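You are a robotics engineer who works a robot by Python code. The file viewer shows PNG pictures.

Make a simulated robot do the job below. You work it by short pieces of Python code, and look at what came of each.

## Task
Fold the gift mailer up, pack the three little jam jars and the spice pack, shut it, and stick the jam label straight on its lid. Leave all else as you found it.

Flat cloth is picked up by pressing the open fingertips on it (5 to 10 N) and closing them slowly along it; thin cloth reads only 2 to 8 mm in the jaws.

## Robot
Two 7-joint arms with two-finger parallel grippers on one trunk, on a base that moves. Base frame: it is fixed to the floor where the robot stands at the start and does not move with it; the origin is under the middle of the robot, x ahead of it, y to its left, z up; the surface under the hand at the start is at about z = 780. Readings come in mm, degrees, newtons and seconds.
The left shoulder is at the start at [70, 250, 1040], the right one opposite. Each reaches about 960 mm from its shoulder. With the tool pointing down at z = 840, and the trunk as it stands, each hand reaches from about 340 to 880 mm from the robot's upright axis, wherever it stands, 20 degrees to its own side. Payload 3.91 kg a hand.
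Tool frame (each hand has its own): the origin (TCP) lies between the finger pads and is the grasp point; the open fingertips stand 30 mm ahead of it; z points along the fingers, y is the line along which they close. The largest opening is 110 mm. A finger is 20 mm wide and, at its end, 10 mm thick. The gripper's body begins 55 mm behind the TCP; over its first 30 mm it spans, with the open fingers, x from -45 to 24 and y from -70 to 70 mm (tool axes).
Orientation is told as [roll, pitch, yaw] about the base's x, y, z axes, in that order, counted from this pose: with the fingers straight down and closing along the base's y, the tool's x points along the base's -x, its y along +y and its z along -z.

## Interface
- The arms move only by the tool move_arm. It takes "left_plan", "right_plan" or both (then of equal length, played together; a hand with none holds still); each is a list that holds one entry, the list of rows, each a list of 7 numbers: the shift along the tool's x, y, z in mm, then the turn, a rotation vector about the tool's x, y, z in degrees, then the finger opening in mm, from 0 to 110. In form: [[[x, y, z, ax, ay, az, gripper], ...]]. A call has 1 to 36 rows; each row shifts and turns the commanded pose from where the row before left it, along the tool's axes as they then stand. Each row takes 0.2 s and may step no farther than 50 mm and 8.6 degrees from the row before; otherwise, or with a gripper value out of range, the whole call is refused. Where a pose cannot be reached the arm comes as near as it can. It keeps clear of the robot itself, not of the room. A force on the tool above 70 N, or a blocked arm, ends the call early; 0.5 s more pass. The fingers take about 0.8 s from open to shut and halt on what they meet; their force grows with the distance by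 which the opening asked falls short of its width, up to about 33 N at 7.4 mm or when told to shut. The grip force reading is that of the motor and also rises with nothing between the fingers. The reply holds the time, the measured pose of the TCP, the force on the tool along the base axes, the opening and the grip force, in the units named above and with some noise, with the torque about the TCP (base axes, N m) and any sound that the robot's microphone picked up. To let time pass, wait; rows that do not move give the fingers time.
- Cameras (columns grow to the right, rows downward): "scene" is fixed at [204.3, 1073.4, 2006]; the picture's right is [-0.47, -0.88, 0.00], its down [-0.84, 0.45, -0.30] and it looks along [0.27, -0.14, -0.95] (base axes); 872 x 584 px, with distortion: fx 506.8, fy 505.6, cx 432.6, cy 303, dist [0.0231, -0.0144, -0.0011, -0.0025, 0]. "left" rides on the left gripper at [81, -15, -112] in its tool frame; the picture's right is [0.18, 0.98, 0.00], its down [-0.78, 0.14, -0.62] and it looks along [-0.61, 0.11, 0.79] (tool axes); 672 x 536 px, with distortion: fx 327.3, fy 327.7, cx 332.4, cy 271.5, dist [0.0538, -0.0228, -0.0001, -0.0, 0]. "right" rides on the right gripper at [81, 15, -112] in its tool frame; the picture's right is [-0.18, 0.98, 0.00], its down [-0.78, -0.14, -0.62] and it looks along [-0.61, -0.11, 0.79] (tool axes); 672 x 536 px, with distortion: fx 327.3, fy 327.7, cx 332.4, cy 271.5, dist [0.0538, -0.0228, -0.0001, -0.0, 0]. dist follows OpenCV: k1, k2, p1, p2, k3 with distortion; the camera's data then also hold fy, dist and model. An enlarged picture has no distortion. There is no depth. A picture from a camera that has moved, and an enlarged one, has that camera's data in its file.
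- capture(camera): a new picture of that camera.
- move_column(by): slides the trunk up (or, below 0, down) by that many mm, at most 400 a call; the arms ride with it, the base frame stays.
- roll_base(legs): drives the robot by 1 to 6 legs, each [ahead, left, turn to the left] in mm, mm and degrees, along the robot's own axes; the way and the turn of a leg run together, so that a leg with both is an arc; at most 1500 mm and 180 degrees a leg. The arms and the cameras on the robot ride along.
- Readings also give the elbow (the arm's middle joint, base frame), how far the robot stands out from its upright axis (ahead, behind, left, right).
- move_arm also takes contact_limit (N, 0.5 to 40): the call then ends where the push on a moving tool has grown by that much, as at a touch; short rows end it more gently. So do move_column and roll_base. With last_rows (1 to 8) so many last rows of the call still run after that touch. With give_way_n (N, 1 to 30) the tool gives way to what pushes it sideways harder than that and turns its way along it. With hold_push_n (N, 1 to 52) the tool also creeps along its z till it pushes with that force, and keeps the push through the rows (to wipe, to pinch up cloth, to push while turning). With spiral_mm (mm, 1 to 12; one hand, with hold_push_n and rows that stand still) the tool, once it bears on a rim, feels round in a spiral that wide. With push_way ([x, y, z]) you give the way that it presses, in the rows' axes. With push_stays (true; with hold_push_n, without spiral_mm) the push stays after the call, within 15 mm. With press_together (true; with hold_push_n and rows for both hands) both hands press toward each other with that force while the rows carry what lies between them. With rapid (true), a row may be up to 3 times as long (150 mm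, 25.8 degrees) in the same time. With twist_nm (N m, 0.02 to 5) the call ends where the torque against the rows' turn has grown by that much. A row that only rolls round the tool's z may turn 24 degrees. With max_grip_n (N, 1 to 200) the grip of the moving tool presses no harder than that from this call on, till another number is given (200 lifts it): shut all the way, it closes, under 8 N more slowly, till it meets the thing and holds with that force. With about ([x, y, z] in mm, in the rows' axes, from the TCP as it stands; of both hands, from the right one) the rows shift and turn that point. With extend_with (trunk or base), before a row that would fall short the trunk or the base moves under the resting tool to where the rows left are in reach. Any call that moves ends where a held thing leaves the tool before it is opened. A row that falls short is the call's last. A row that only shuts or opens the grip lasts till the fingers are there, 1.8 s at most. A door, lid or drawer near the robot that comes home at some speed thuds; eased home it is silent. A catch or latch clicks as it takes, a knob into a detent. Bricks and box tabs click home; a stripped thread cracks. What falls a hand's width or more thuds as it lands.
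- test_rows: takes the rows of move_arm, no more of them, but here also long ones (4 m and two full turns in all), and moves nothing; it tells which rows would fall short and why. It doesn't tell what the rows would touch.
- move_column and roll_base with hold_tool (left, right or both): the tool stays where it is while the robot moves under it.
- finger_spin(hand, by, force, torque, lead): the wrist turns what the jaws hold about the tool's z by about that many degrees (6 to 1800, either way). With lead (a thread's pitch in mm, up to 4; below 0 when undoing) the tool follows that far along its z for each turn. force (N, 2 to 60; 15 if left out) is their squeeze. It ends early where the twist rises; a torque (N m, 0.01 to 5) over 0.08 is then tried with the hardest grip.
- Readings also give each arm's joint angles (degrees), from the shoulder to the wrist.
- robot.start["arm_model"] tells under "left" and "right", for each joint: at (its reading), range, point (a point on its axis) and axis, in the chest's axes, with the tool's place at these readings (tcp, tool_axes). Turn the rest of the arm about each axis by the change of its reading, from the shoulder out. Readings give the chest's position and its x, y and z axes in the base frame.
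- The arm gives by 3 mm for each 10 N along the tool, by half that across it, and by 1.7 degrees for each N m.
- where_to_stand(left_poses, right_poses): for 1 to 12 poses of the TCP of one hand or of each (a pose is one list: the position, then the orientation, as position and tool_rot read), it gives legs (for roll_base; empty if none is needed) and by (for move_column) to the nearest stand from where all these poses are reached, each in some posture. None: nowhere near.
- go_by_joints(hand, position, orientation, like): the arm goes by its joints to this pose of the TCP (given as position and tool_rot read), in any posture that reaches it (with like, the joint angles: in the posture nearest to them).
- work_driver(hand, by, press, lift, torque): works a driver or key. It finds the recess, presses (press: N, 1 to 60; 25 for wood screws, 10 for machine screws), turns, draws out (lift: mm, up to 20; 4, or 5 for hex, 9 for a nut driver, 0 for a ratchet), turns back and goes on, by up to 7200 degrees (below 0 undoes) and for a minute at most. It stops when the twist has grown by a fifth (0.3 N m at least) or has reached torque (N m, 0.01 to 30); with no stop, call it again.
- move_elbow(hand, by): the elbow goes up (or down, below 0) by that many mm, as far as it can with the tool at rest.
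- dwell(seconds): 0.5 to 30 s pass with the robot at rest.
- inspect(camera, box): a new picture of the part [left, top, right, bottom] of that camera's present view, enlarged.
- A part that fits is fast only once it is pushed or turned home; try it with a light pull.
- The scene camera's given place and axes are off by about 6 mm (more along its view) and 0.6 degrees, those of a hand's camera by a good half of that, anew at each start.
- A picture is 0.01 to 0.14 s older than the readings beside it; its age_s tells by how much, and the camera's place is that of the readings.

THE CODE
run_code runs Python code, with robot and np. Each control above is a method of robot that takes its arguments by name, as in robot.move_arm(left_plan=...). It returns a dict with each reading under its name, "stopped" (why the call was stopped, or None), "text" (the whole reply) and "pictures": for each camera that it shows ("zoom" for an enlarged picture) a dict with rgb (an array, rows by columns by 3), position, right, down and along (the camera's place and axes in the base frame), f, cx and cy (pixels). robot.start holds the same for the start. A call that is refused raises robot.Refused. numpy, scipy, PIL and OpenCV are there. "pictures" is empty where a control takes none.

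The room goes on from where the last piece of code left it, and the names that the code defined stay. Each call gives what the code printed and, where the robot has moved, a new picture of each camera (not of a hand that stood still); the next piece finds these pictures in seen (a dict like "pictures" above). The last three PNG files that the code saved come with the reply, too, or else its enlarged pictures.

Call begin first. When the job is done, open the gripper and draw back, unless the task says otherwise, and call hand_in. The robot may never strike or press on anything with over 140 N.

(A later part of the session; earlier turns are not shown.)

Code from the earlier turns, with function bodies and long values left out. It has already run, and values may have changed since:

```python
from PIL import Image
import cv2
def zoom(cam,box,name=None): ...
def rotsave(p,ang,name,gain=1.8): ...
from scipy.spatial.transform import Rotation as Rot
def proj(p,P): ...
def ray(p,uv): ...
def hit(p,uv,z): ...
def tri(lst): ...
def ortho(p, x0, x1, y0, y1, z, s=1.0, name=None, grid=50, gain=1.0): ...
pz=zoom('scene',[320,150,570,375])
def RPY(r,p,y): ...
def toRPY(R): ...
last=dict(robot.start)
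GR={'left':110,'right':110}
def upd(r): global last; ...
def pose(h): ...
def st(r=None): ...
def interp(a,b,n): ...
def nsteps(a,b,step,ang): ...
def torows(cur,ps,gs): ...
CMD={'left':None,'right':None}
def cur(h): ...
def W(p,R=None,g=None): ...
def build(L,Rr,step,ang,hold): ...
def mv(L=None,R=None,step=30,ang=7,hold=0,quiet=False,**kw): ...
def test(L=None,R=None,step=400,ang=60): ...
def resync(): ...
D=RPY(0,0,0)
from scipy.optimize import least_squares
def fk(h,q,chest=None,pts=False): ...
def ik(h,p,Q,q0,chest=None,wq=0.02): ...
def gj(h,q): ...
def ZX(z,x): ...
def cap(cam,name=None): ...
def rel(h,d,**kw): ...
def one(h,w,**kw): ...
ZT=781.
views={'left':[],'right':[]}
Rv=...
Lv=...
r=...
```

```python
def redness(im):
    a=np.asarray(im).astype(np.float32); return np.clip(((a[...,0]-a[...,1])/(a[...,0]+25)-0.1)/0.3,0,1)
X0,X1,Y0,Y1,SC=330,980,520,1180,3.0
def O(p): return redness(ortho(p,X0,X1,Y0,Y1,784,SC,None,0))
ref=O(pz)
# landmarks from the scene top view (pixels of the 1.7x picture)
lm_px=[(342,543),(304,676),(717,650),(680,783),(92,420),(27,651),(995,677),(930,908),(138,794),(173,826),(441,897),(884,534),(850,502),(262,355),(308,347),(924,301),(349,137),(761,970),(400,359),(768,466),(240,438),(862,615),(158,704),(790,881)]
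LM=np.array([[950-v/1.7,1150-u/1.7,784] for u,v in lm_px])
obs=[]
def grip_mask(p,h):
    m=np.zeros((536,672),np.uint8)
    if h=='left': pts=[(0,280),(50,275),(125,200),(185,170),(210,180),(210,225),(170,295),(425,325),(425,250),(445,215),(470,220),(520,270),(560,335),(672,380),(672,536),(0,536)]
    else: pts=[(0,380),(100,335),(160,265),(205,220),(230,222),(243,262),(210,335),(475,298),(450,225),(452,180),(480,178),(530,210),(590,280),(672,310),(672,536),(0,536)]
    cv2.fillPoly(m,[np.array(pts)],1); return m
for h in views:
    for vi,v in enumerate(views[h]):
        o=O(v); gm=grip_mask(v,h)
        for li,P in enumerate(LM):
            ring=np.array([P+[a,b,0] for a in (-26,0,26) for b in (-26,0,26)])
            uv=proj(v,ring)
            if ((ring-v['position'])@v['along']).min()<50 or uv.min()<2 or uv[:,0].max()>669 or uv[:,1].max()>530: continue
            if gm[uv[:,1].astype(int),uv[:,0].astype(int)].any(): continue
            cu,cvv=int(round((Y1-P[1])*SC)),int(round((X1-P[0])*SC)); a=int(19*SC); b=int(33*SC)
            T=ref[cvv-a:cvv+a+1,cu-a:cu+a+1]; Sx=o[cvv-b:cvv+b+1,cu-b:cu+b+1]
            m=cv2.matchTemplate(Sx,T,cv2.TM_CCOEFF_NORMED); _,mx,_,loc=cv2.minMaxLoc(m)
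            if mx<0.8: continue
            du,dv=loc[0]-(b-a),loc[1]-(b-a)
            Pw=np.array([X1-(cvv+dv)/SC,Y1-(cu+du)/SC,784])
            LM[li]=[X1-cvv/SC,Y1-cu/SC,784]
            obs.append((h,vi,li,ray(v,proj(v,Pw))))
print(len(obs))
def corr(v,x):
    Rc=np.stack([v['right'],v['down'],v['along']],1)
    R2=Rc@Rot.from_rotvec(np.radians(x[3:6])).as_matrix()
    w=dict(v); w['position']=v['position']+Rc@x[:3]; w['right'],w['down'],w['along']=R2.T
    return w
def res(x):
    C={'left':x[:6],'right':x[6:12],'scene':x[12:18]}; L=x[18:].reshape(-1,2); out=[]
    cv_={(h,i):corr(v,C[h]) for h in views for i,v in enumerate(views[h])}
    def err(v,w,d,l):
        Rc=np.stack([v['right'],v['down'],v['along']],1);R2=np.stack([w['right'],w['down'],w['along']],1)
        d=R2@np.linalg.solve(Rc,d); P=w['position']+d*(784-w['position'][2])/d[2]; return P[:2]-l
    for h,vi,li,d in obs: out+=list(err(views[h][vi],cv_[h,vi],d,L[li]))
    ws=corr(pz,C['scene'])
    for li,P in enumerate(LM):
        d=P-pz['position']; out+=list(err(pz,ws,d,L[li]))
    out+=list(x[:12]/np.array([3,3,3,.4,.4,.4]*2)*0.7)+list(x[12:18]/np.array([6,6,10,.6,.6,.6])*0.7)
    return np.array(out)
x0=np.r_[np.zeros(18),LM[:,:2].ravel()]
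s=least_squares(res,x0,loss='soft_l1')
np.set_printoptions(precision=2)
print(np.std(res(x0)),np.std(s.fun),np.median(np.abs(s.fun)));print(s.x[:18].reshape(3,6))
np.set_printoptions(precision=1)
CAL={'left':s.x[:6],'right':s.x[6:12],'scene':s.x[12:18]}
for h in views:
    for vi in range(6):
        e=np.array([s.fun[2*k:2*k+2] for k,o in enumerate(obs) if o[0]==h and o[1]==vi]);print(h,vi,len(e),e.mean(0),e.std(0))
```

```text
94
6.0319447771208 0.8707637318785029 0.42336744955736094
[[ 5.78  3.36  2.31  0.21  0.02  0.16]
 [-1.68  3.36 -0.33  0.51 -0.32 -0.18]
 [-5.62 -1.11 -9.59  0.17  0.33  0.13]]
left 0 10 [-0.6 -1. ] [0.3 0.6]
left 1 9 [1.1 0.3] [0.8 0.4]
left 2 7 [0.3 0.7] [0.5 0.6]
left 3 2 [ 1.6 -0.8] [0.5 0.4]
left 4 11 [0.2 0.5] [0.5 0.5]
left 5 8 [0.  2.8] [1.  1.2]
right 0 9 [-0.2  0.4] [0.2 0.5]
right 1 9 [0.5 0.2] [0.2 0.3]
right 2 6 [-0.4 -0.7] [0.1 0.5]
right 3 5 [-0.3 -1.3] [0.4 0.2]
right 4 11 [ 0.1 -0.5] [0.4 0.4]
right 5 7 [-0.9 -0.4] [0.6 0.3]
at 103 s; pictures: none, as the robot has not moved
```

```python
def pic(cam,box=None,name=None):
    p=cap(cam,name) if box is None else zoom(cam,box,name)
    return corr(p,CAL[cam])
def SN(cam): return corr(seen[cam],CAL[cam])
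Lw=s.x[18:].reshape(-1,2)
c=Lw[:4].mean(0); d=(Lw[0]+Lw[1]-Lw[2]-Lw[3]); yaw=np.degrees(np.arctan2(-d[0],d[1]))
print(c,yaw)
BOX=[c[0],c[1],yaw]
def Rz(a): return Rot.from_euler('z',a,degrees=True).as_matrix()
def B(u,v,w,box=None):
    b=box or BOX; return np.array([b[0],b[1],ZT])+Rz(b[2])@np.array([u,v,w],float)
def toB(P,box=None):
    b=box or BOX; return Rz(b[2]).T@(np.array(P,float)-np.array([b[0],b[1],ZT]))
def camB(p):
    w=dict(p); w['position']=toB(p['position'])
    for k in ('right','down','along'): w[k]=Rz(BOX[2]).T@p[k]
    return w
for l in Lw: print(toB([l[0],l[1],784])[:2],end=' ')
pzc=corr(pz,CAL['scene'])
ortho(camB(pzc),-170,390,-290,290,3,2.2,'a.png',20)
ortho(camB(corr(views['right'][5],CAL['right'])),-100,170,-290,-60,3,4,'b.png',10);
```

```text
[563.6 845.1] -16.03275055656387
[ 41.3 115.6] [-41.3 116.5] [  40.7 -115.9] [ -40.7 -116.3] [ 70.6 278.5] [-71.4 277.3] [  70.8 -279.8] [ -71.1 -279.3] [-135.7  192.8] [-147.8  167.2] [-145.1    2. ] [ 135.2 -192.2] [ 147.8 -167.4] [135.4 191.8] [147.5 166.5] [ 274.3 -177.8] [274.  177.4] [-134.6 -192.7] [155.8 111.6] [ 154.3 -115.6] [ 84.3 190.6] [  84.6 -193. ] [-81.  195.2] [ -79.  -194.7]
at 103 s; pictures: a.png, b.png
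```

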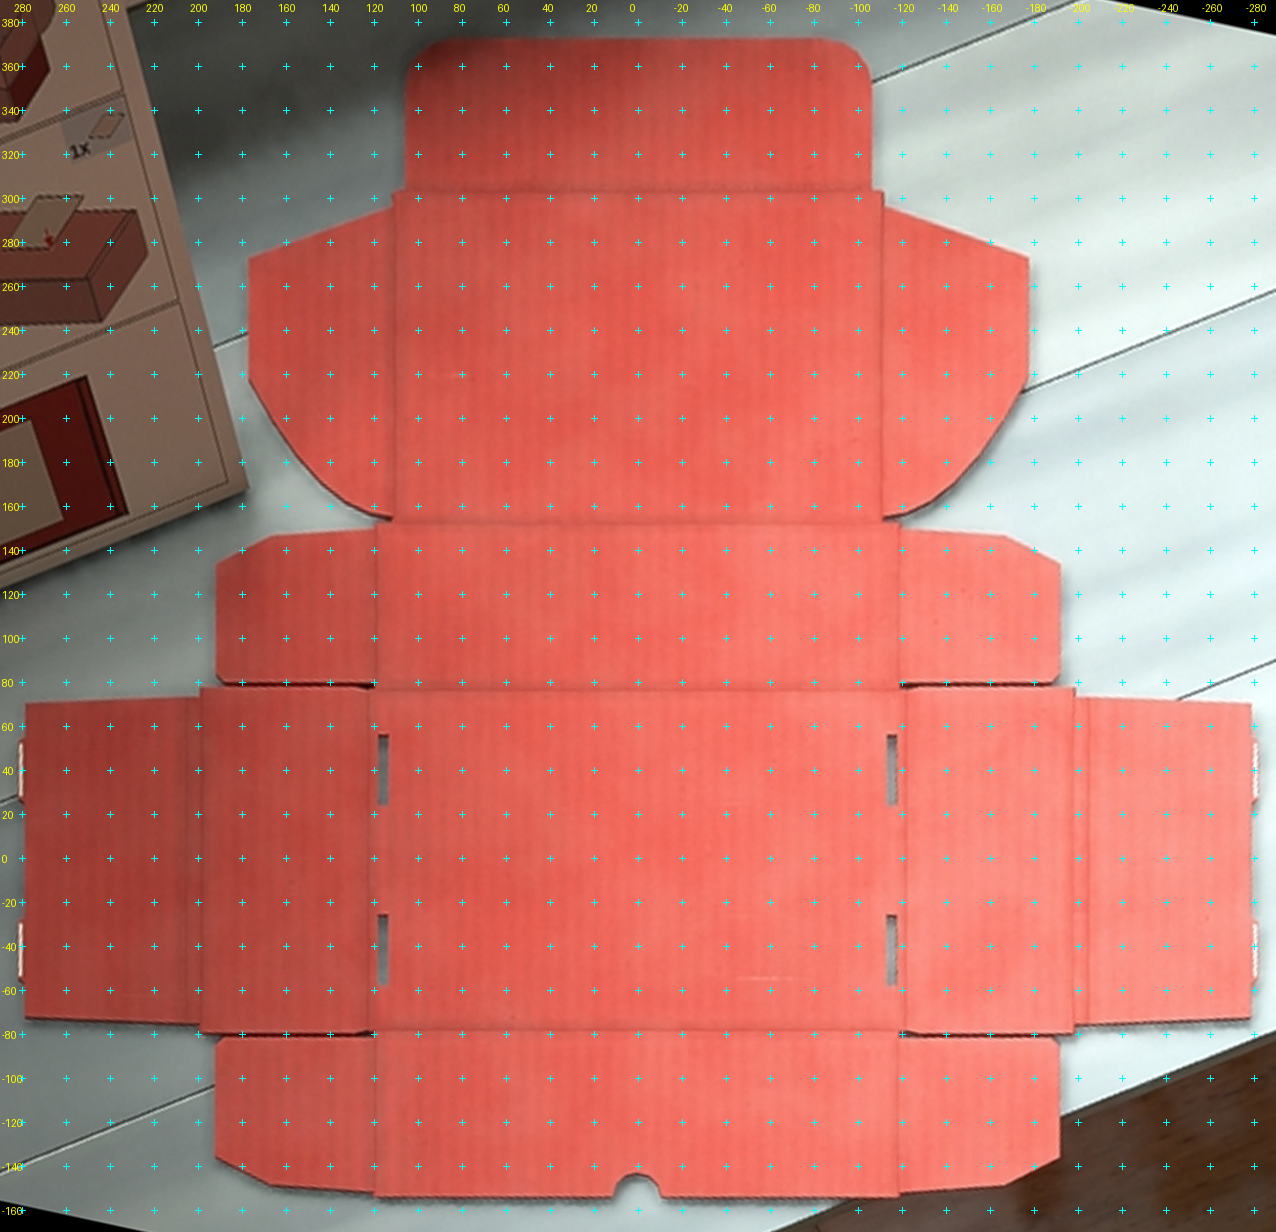

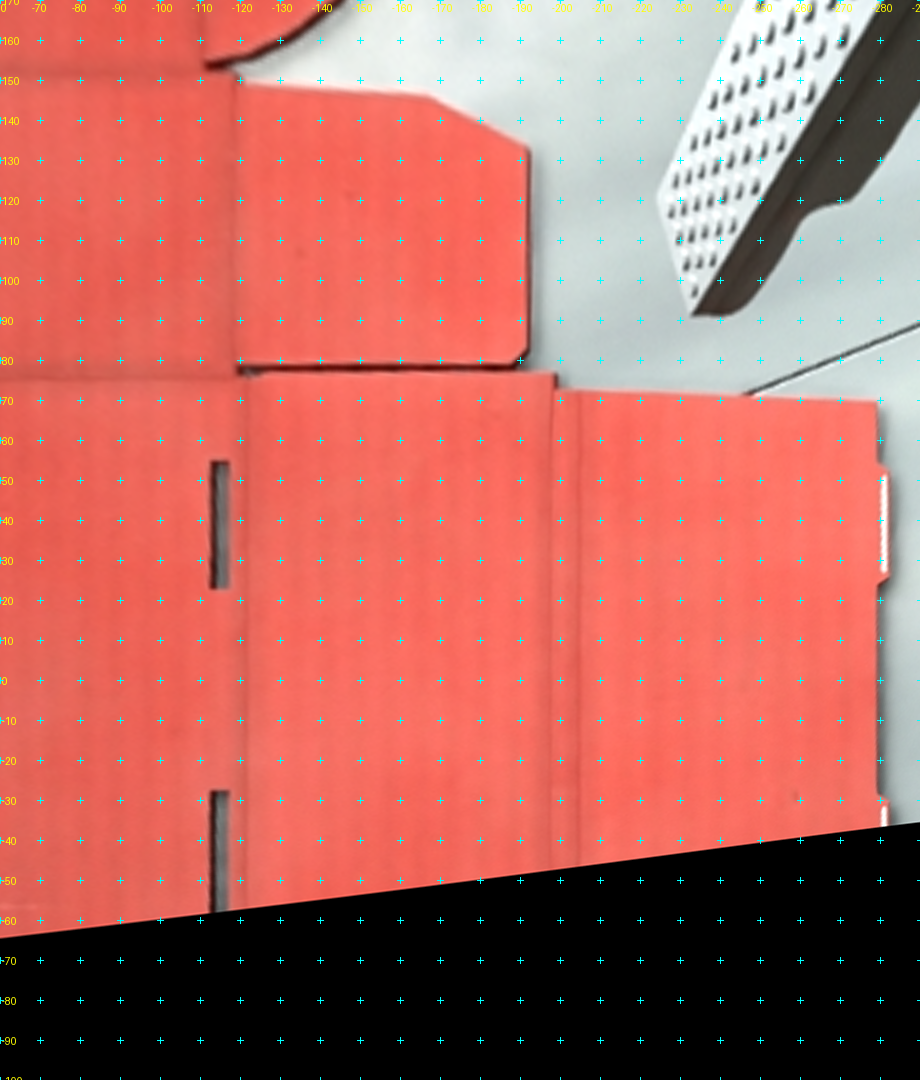

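```python
def RB(r,p,y,box=None):
    b=box or BOX; return Rz(b[2])@RPY(r,p,y)
def T(tip,Q,g=None):
    # tip: box coords of the fingertips' middle; Q: world orientation
    return W(B(*tip)-30*Q[:,2],Q,g)
def tipB(h):
    p,Q=pose(h); return toB(p+30*Q[:,2])
def FB(h): return Rz(BOX[2]).T@np.array(last[h+'_contact_force'])
def sb():
    print('  L tip',tipB('left'),'F',FB('left'),'op',last['left_opening'],'| R tip',tipB('right'),'F',FB('right'),'op',last['right_opening'])
def note(r):
    extra=[l for l in r['text'].split('\n') if not l.startswith(('t:','left_','right_','trunk travel','robot x','stands out','chest ','left joints allow','right joints allow'))]
    if extra: print('  !',' | '.join(extra)[:400])
def m(L=None,R=None,**kw):
    r=mv(L=L,R=R,quiet=True,**kw); note(r); sb(); return r
def m1(h,w,**kw): return m(L=w if h=='left' else None,R=w if h=='right' else None,**kw)
def press(h,n=15,rows=8):
    r=upd(robot.move_arm(**{h+'_plan':[[[0,0,0,0,0,0,GR[h]]]*rows]},hold_push_n=n,push_stays=True)); CMD[h]=None; note(r); sb(); return r
QL=RB(0,0,180)
m(L=[W(B(10,60,220),RB(0,0,90)),T([10,0,120],QL),T([10,0,8],QL)])
press('left',15)
QR=RB(0,-8,0)
test(R=[T([-170,-100,150],QR,0),T([-172,35,100],QR),T([-172,35,10],QR)])
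m(R=[T([-170,-100,150],QR,0),T([-172,35,100],QR),T([-172,35,10],QR)],hold=2)
```

```text
L tip [ 8.2 -1.6  9.5] F [ 0.5 -0.7  0.1] op 109.9 | R tip [  52.4 -347.1  266.6] F [-0.2  0.1  0.1] op 109.9
  L tip [ 8.9 -1.7  2. ] F [-2.7  2.4 14.6] op 109.8 | R tip [  52.9 -346.4  267.9] F [0.4 0.4 0. ] op 109.9
every row is in reach
  L tip [ 8.9 -1.7  2. ] F [-1.4 -0.8 14.3] op 109.8 | R tip [-174.2   36.1    9.7] F [ 0.9 -0.7  0.2] op 0.1
at 117 s; pictures: scene, right, left
```

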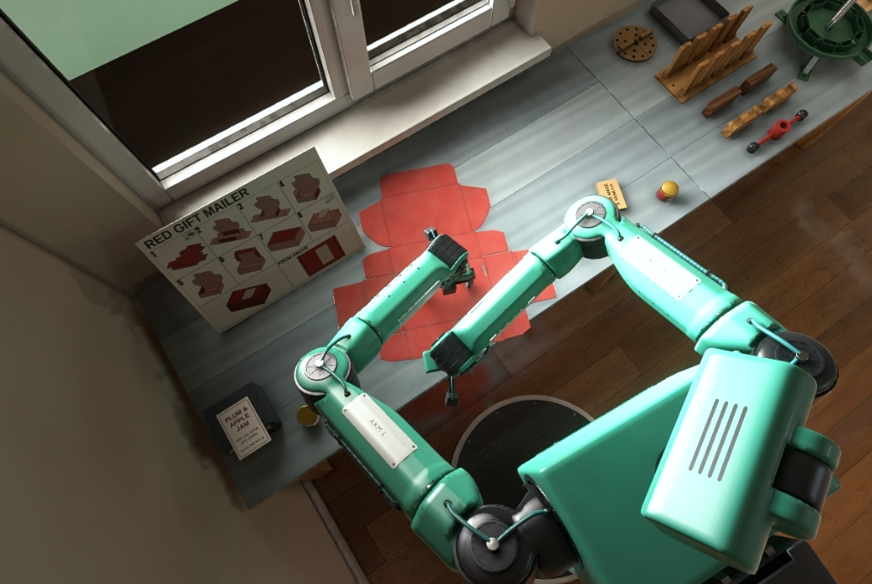

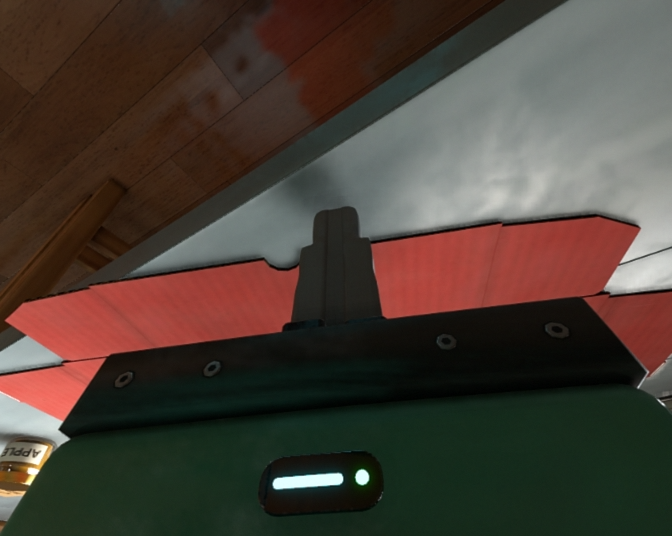

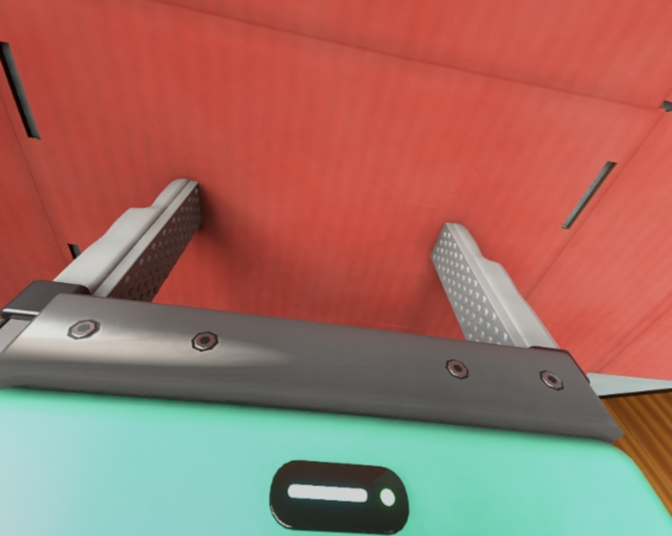

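```python
QR=RB(0,0,0)
m(R=[T([-170,40,6],QR)],hold=1)
m(R=[T([-170,40,-3],QR)],step=1,contact_limit=2.5)
def relB(h,d,**kw):
    p,Q=cur(h); return m1(h,[W(p+Rz(BOX[2])@np.array(d,float))],**kw)
relB('right',[0,0,0.3],hold=2)
relB('right',[14,0,0],step=1,contact_limit=3)
```

```text
L tip [ 8.9 -1.7  2. ] F [-1.3 -1.5 13.5] op 109.8 | R tip [-170.9   39.6    5.9] F [ 0.1  0.9 -0.6] op 0.1
  ! stopped in row 9 (right hand): the force on the tool changed by as much as was asked; the commanded pose now lies on the row's line, as far along as the tool got
  L tip [ 8.9 -1.7  2. ] F [-1.3 -0.7 14.1] op 109.8 | R tip [-169.4   39.4   -1. ] F [-1.6 -0.8  1.7] op 0.1
  L tip [ 8.9 -1.7  2. ] F [-1.   0.  14.2] op 109.8 | R tip [-169.3   39.5   -1. ] F [ 0.  -0.7  1.7] op 0.1
  ! stopped in row 8 (right hand): the force on the tool changed by as much as was asked; the commanded pose now lies on the row's line, as far along as the tool got
  L tip [ 8.9 -1.7  2. ] F [-1.7 -1.6 14.7] op 109.8 | R tip [-164.8   40.5   -1.3] F [ 0.7 -0.9 -0.4] op 0.1
at 123 s; pictures: scene, right
```

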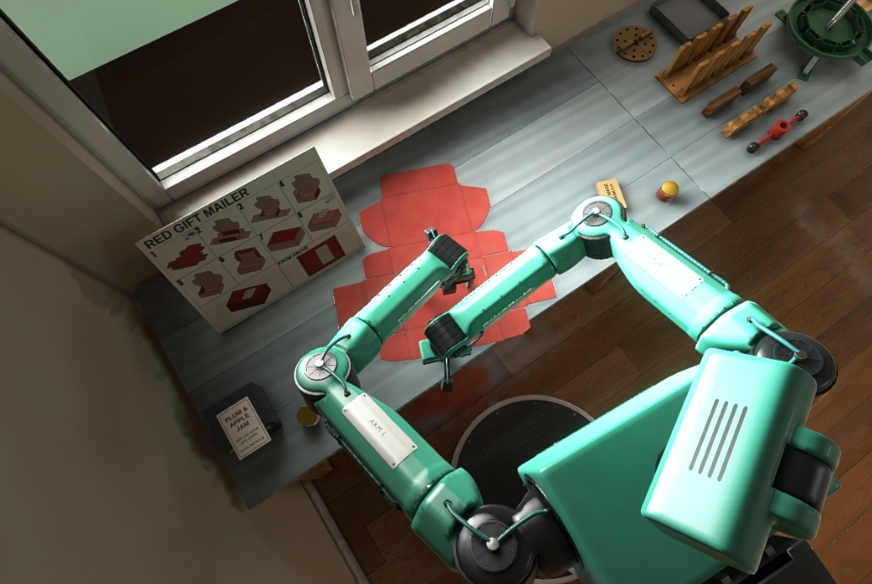

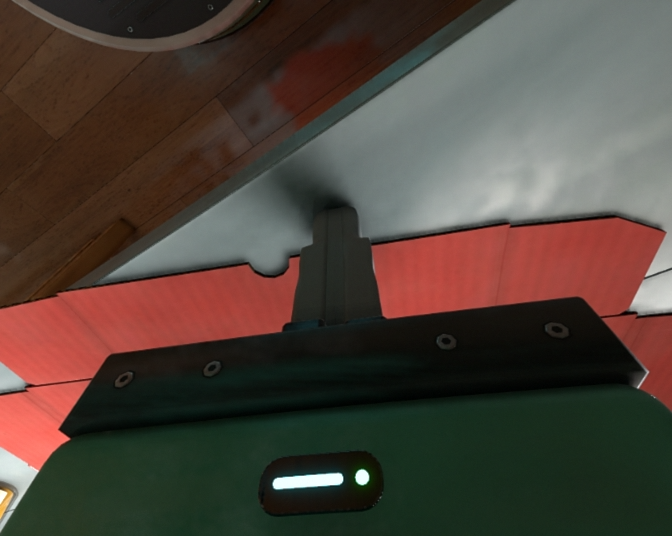

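```python
def fric_lift(h,dirB,L,angs,n=6,pre=4,a0=0,**kw):
    # dirB: inward horizontal direction (box frame); follow the edge's arc
    p,Q=cur(h); d=Rz(BOX[2])@np.array(dirB,float); up=np.array([0,0,1.])
    f=lambda a: d*L*(1-np.cos(np.radians(a)))+up*L*np.sin(np.radians(a))
    ps=[(p,Q)]*pre+[(p+f(a)-f(a0),Q) for a in angs]
    rows=torows((p,Q),ps,[GR[h]]*len(ps))
    r=upd(robot.move_arm(**{h+'_plan':[rows]},hold_push_n=n,push_way=[float(x) for x in Q.T@d],**kw)); CMD[h]=None; note(r); sb(); return r
fric_lift('right',[1,0,0],77,np.arange(1,16,1.0),n=6)
```

```text
L tip [10.3 -1.   1.3] F [ 0.5 -1.3 14.3] op 109.6 | R tip [-139.6   40.3   19.6] F [-0.1 -0.1  0.2] op 0.1
at 127 s; pictures: scene, right
```

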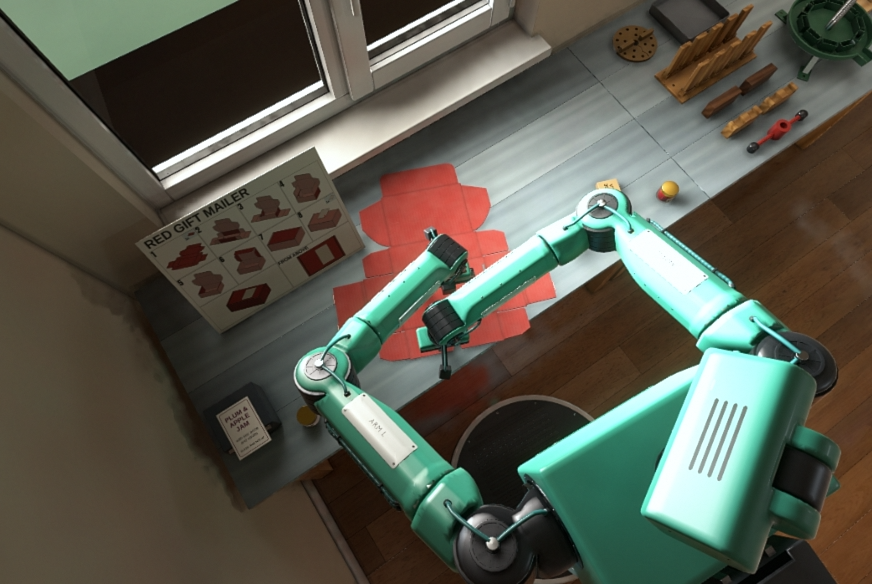

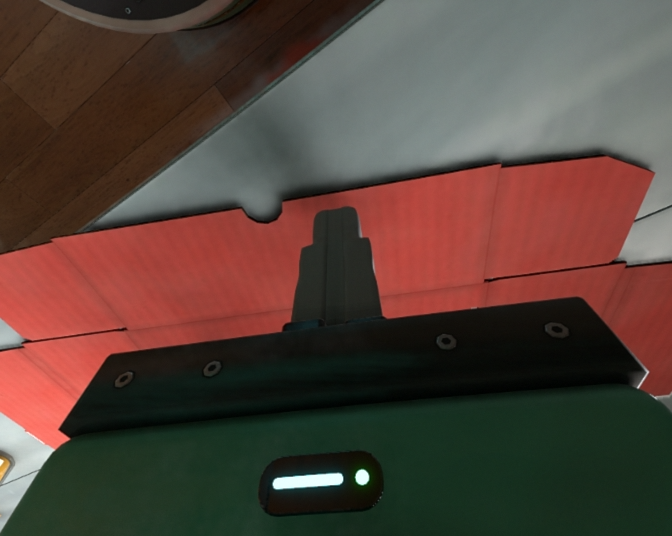

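```python
def QB(z,x): return Rz(BOX[2])@ZX(z,x)
def TP(pt,Q,off,g=None): return W(B(*pt)-Q@np.array(off,float),Q,g)
def ptB(h,off):
    p,Q=pose(h); return toB(p+Q@np.array(off,float))
def sd(a): return np.sin(np.radians(a))
def cd(a): return np.cos(np.radians(a))
zoom('right',[440,130,670,320],'a.png')
th=8
Q=QB([sd(th),0,-cd(th)],[0,1,0]); off=[0,-22,30]
m(R=[T([-150,40,50],QR),T([-150,-40,50],RB(0,0,-45),44),TP([-162,-40,30],Q,off,44),TP([-162,30,30],Q,off,44),TP([-162,30,6],Q,off,44)],hold=2)
m(R=[TP([-162,30,-3],Q,off)],step=1,contact_limit=2.5);print(ptB('right',off))
relB('right',[0,0,0.3],hold=2)
relB('right',[14,0,0],step=1,contact_limit=3);print(ptB('right',off))
```

```text
L tip [10.3 -1.   1.3] F [-0.8 -0.6 14.1] op 109.6 | R tip [-139.6   30.8    7.5] F [-0.3 -0.4  0.3] op 43.7
  ! stopped in row 7 (right hand): the force on the tool changed by as much as was asked; the commanded pose now lies on the row's line, as far along as the tool got
  L tip [10.3 -1.   1.3] F [-0.2  0.3 14. ] op 109.6 | R tip [-141.    29.8    3.1] F [-0.7 -0.3 -0.4] op 43.7
[-162.7   29.8    0.1]
  L tip [10.3 -1.   1.3] F [-0.3 -0.6 14.7] op 109.6 | R tip [-140.6   31.3    3.8] F [ 0.3 -0.1  0. ] op 43.7
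  ! stopped in row 14 (right hand): the force on the tool changed by as much as was asked; the commanded pose now lies on the row's line, as far along as the tool got
  L tip [10.3 -1.   1.3] F [-0.5 -0.2 14.1] op 109.6 | R tip [-127.6   30.3    3.6] F [-1.4  0.6  0.7] op 44.0
[-149.4   30.2    0.6]
at 138 s; pictures: scene, right, a.png
```

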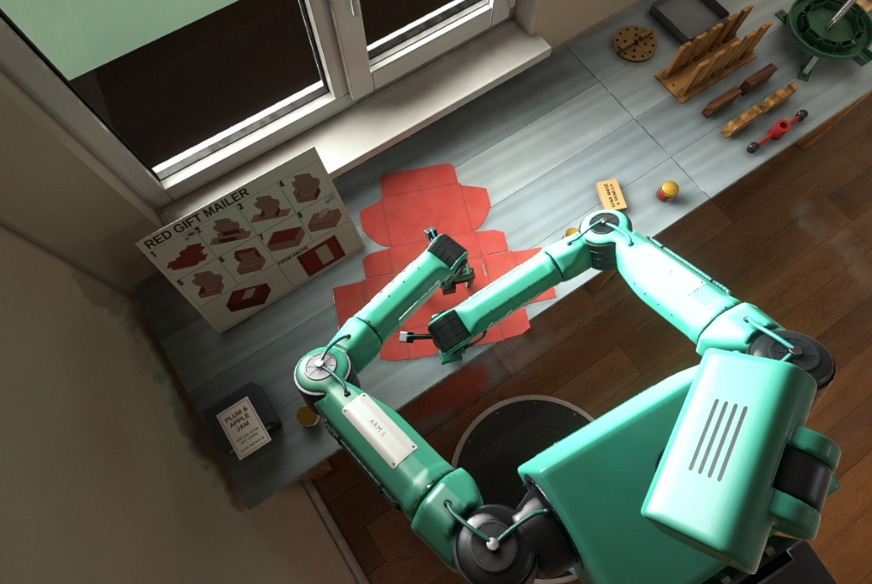

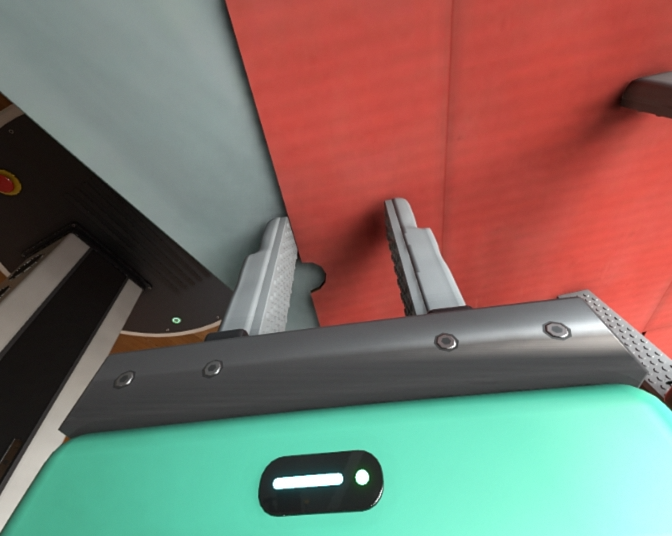

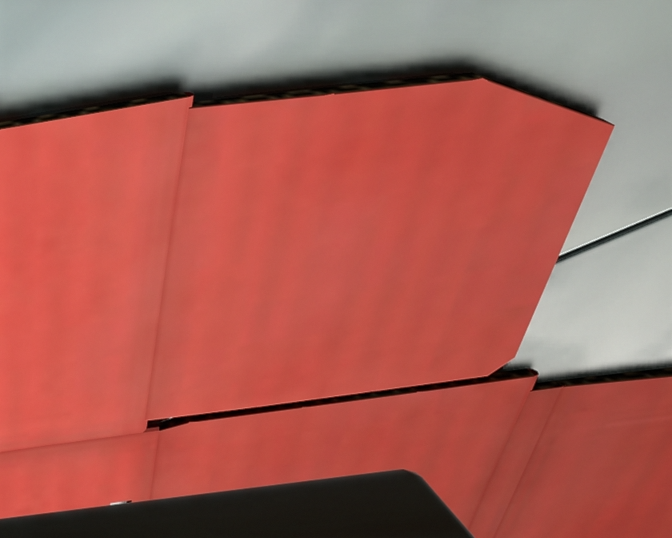

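```python
zoom('right',[220,170,420,330],'a.png')
relB('right',[0.8,0,0],hold=2)
for i in range(5):
    relB('right',[0.25+0.1*i,0,2],hold=2)
zoom('right',[220,170,420,330],'b.png');
```

```text
L tip [10.3 -1.   1.3] F [ 1.4 -0.9 13.4] op 109.6 | R tip [-127.4   30.8    3.7] F [-3.2 -0.1 -0.1] op 44.3
  L tip [10.3 -1.   1.3] F [-0.4 -0.5 14.2] op 109.6 | R tip [-127.2   29.4    6.9] F [-0.4 -0.5 -0.2] op 43.9
  L tip [10.3 -1.   1.3] F [-0.3  0.1 14.1] op 109.6 | R tip [-127.    29.8    8.8] F [-0.2  0.   0.3] op 43.9
  L tip [10.3 -1.   1.3] F [ 0.1 -0.2 13.8] op 109.6 | R tip [-127.4   29.    10.3] F [ 0.5 -0.2 -0.2] op 43.9
  L tip [10.3 -1.   1.3] F [-0.5 -0.4 15.2] op 109.6 | R tip [-126.    28.9   12.2] F [ 0.3 -0.5  0.3] op 43.9
  L tip [10.3 -1.   1.3] F [ 0.1 -0.4 13.8] op 109.6 | R tip [-123.8   27.7   14.1] F [0.9 0.7 0.2] op 43.9
at 142 s; pictures: scene, right, a.png, b.png
```

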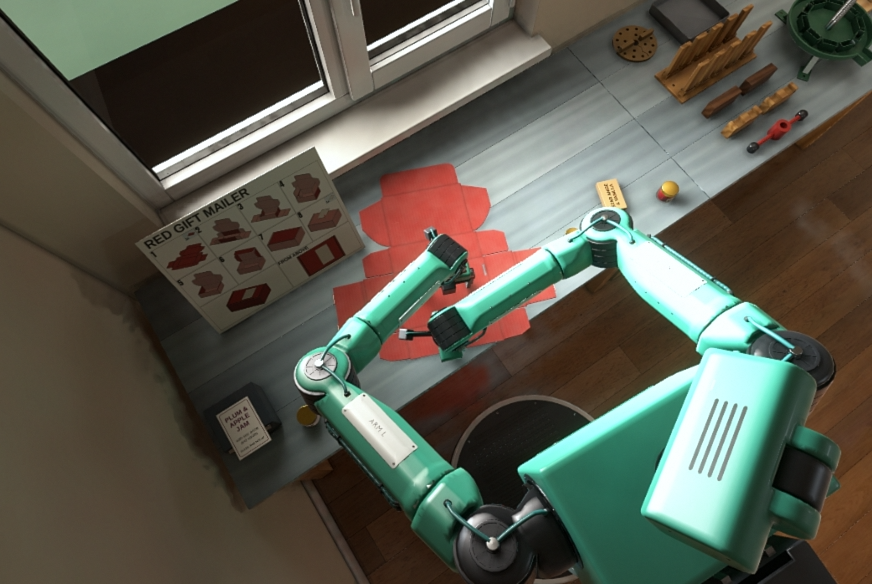

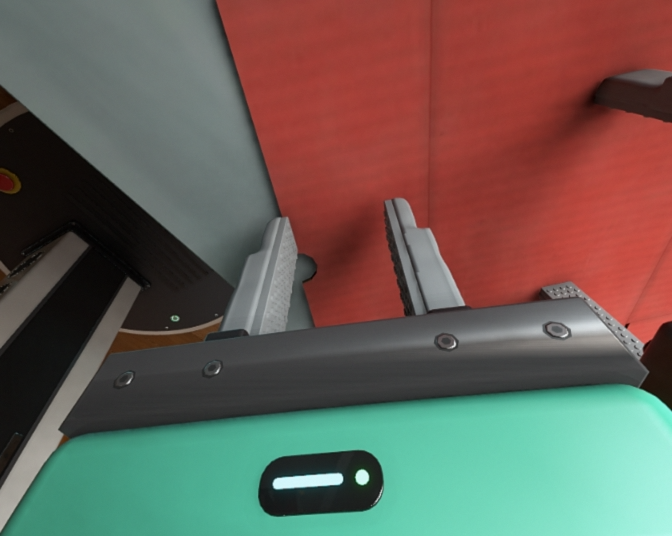

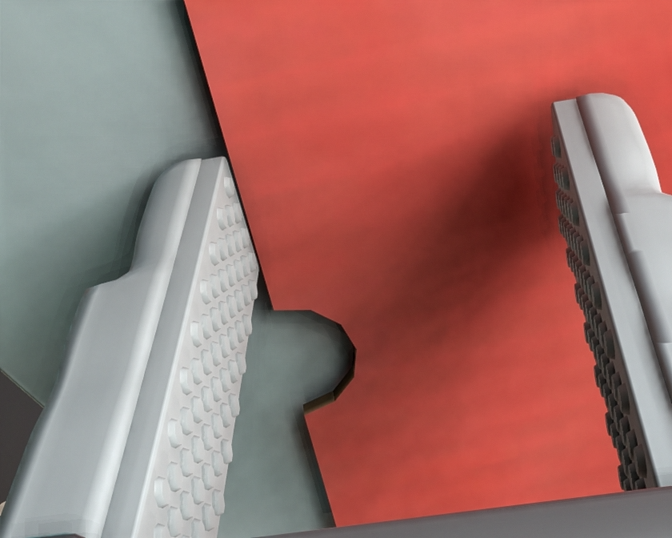

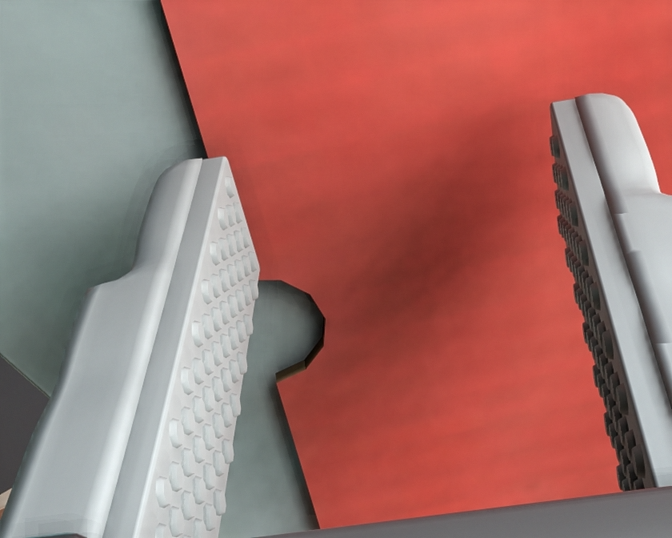

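```python
press('left',25,6)
m(R=[TP([-159,35,12],Q,off),TP([-159,35,4],Q,off)],hold=1)
m(R=[TP([-159,35,-3],Q,off)],step=1,contact_limit=2.5);print(ptB('right',off))
relB('right',[14,0,0],step=1,contact_limit=4);print(ptB('right',off))
fric_lift('right',[1,0,0],77,[],n=8,pre=6);print(ptB('right',off))
fric_lift('right',[1,0,0],77,np.arange(0.5,8.1,0.5),n=8,pre=2);print(ptB('right',off))
zoom('right',[220,170,420,330],'b.png');
```

```text
L tip [10.4 -1.   1.2] F [-2.5  1.2 23.2] op 109.6 | R tip [-124.3   27.8   14. ] F [-0.   0.7 -0.2] op 43.9
  L tip [10.4 -1.   1.2] F [-2.9  0.5 24.8] op 109.6 | R tip [-136.5   34.7    6.4] F [ 0.4 -0.2 -0.1] op 43.9
  ! stopped in row 6 (right hand): the force on the tool changed by as much as was asked; the commanded pose now lies on the row's line, as far along as the tool got
  L tip [10.4 -1.   1.2] F [-3.7  1.3 25.6] op 109.6 | R tip [-138.1   34.3    4.6] F [-0.3 -0.6  1.4] op 43.9
[-159.8   34.3    1.4]
  ! stopped in row 14 (right hand): the force on the tool changed by as much as was asked; the commanded pose now lies on the row's line, as far along as the tool got
  L tip [10.5 -1.1  1.2] F [-3.6  0.4 24.3] op 109.6 | R tip [-128.7   34.2    4.8] F [-2.7  0.1 -0.7] op 44.0
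[-150.5   34.2    1.7]
  L tip [10.5 -1.   1.2] F [-2.4  1.  25. ] op 109.6 | R tip [-129.    34.5    4.6] F [-8.  -1.  -0.8] op 45.1
[-150.8   34.4    1.6]
  ! right hand out of reach, approached as far as the arm can: row 18 (row 18: the arm would meet the robot's body; short by 0.0 mm and 0.0 degrees)
  L tip [10.5 -1.1  1.2] F [-3.   1.2 26.1] op 109.6 | R tip [-91.2  34.3  15.6] F [ 0.8 -0.4 -0.5] op 43.9
[-113.    34.3   12.4]
at 155 s; pictures: scene, right, b.png
```

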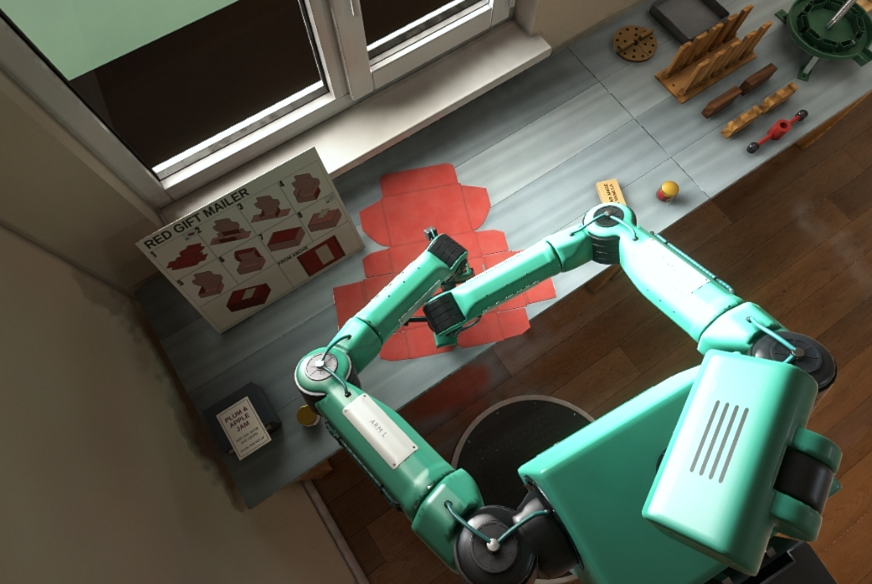

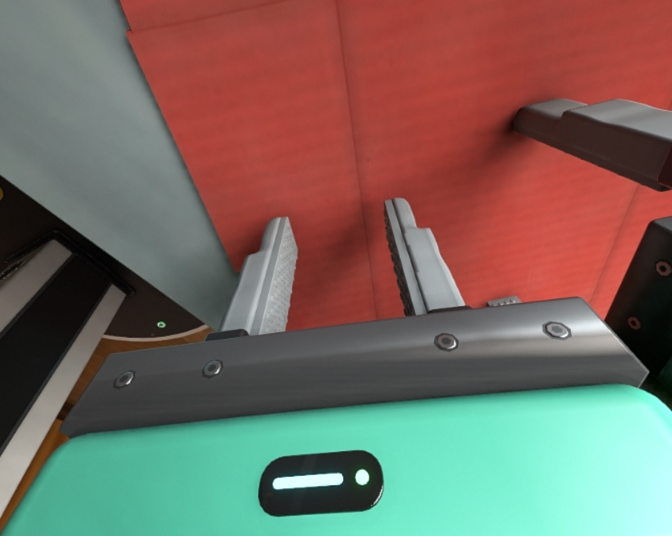

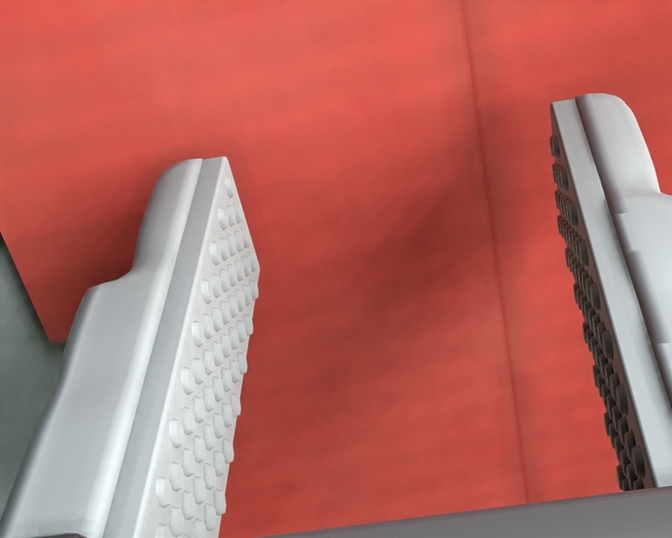

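```python
m(R=[TP([-170,35,25],Q,off)])
relB('left',[0,0,20]); m(L=[T([45,0,20],QL),T([45,0,6],QL)]); press('left',22,6)
th=2.6
Q=QB([sd(th),0,-cd(th)],[0,1,0]); off=[0,-55,30]
m(R=[TP([-160,35,20],Q,off,110)],hold=4)
m(R=[TP([-160,35,6],Q,off,110)],hold=1)
m(R=[TP([-160,35,-4],Q,off)],step=1,contact_limit=4);print(ptB('right',off),last['right_moment'])
relB('right',[14,0,0],step=1,contact_limit=3);print(ptB('right',off))
fric_lift('right',[1,0,0],77,[],n=4,pre=4);print(ptB('right',off))
zoom('right',[120,170,320,330],'a.png');
fric_lift('right',[1,0,0],77,np.arange(0.5,3.1,0.5),n=4,pre=1);print(ptB('right',off))
zoom('right',[120,170,320,330],'b.png');
```

```text
L tip [10.5 -1.1  1.2] F [-3.3  0.9 24.7] op 109.6 | R tip [-148.3   35.8   29.3] F [ 0.5  0.3 -0.2] op 43.9
  L tip [ 7.4 -0.6  9.6] F [-0.2  0.9  0.3] op 110.0 | R tip [-145.8   35.7   29.4] F [0.2 0.8 0.1] op 43.9
  L tip [43.2 -0.9  2.5] F [-3.5  2.3 15.5] op 110.0 | R tip [-147.   36.   30.] F [-1.   0.2 -0.1] op 43.9
  L tip [43.2 -0.9  2.4] F [-6.6  3.7 20.8] op 110.0 | R tip [-146.9   35.9   29.9] F [ 0.1 -0.2  0. ] op 43.9
  L tip [43.2 -0.9  2.4] F [-5.9  3.  22.9] op 110.0 | R tip [-102.2   35.8   24. ] F [ 0.1 -0.1  0.5] op 110.0
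  L tip [43.2 -0.9  2.4] F [-5.9  3.  22. ] op 110.0 | R tip [-104.    34.3    9.6] F [0.5 0.3 0.2] op 110.0
  ! stopped in row 10 (right hand): the force on the tool changed by as much as was asked; the commanded pose now lies on the row's line, as far along as the tool got
  L tip [43.3 -1.   2.4] F [-5.2  2.6 21.9] op 110.0 | R tip [-105.    36.2    1.9] F [-1.   1.1  2.3] op 110.0
[-159.9   36.1   -0.5] [0.06, 0.13, -0.11]
  ! stopped in row 11 (right hand): the force on the tool changed by as much as was asked; the commanded pose now lies on the row's line, as far along as the tool got
  L tip [43.6 -1.1  2.4] F [-4.5  3.6 21.2] op 109.7 | R tip [-95.3  35.4   1.5] F [ 0.9 -0.8 -0.7] op 110.0
[-150.2   35.5   -1.2]
  L tip [43.8 -1.2  2.4] F [-3.6  2.1 20.7] op 109.7 | R tip [-94.5  35.8   2. ] F [-4.   0.8  0.5] op 110.0
[-149.4   35.8   -0.5]
  L tip [43.9 -1.1  2.4] F [-1.9  1.6 21.2] op 109.7 | R tip [-94.4  35.9   6.1] F [-3.5  0.2 -2.3] op 110.0
[-149.4   36.     3.6]
at 169 s; pictures: scene, right, left, a.png, b.png
```

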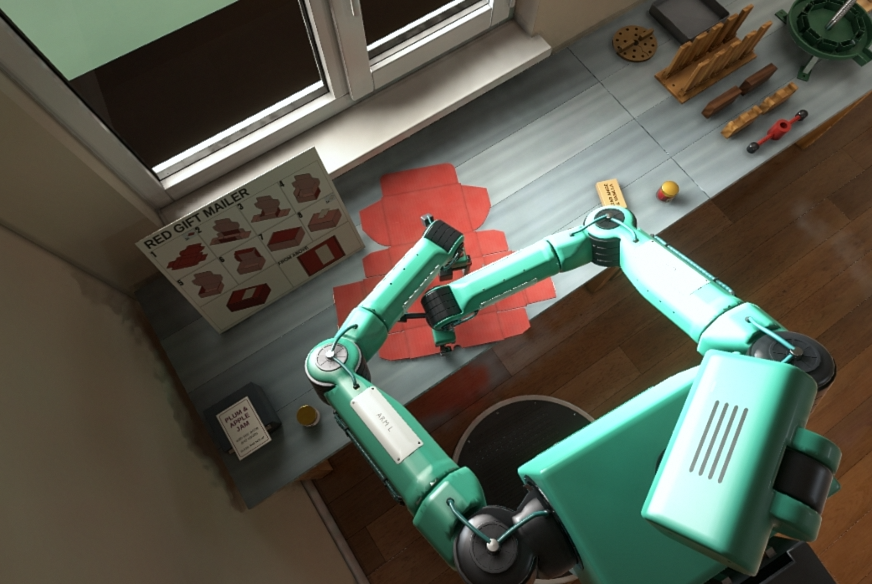

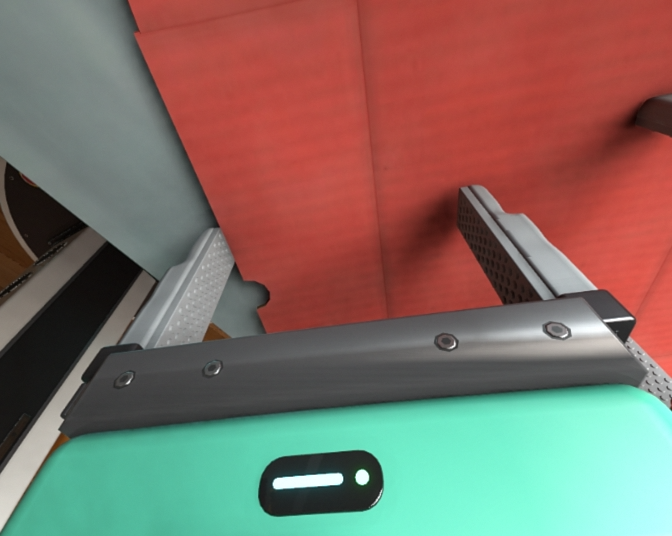

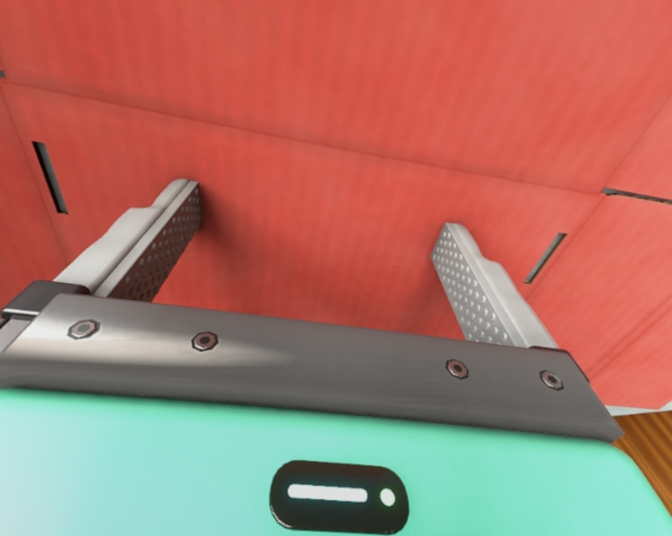

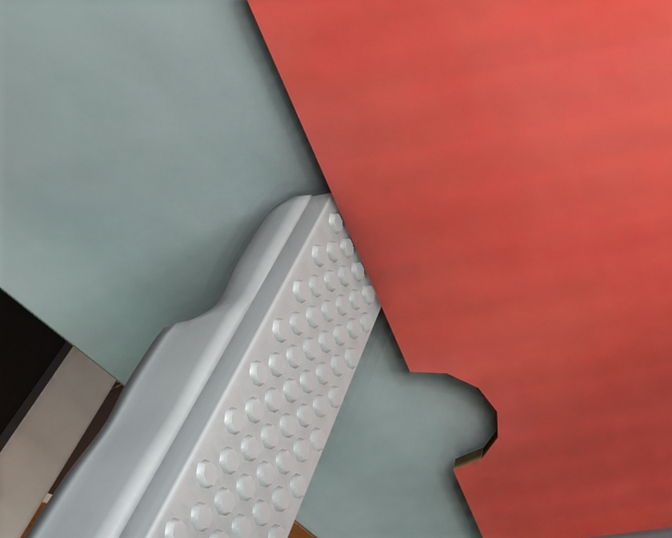

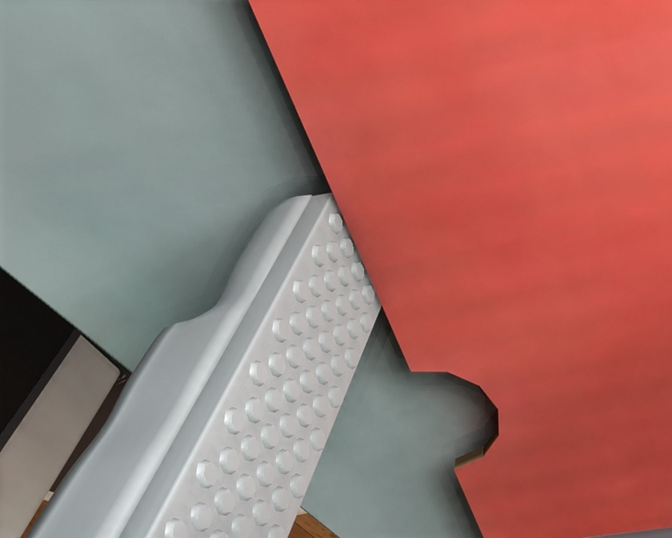

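```python
a=3
for a1 in (6,10,15):
    fric_lift('right',[1,0,0],75,np.arange(a+1,a1+.1,1.0),n=6,pre=1,a0=a);print(ptB('right',off)); a=a1
    if FB('right')[0]>-2: break
zoom('right',[120,170,320,330],'b.png');
```

```text
L tip [44.3 -0.3  1.8] F [-2.2  2.1 20.9] op 109.7 | R tip [-94.5  36.4  10.2] F [-5.6  0.4 -0.8] op 110.0
[-149.5   36.2    7.8]
  ! right hand out of reach, approached as far as the arm can: row 5 (row 5: the arm would meet the robot's body; short by 1.0 mm and 0.0 degrees)
  L tip [44.5 -0.4  1.8] F [-2.3  0.9 21. ] op 109.7 | R tip [-90.5  36.   14.2] F [-0.2  0.6 -0.4] op 110.0
[-145.4   36.1   11.5]
at 172 s; pictures: scene, right, b.png
```

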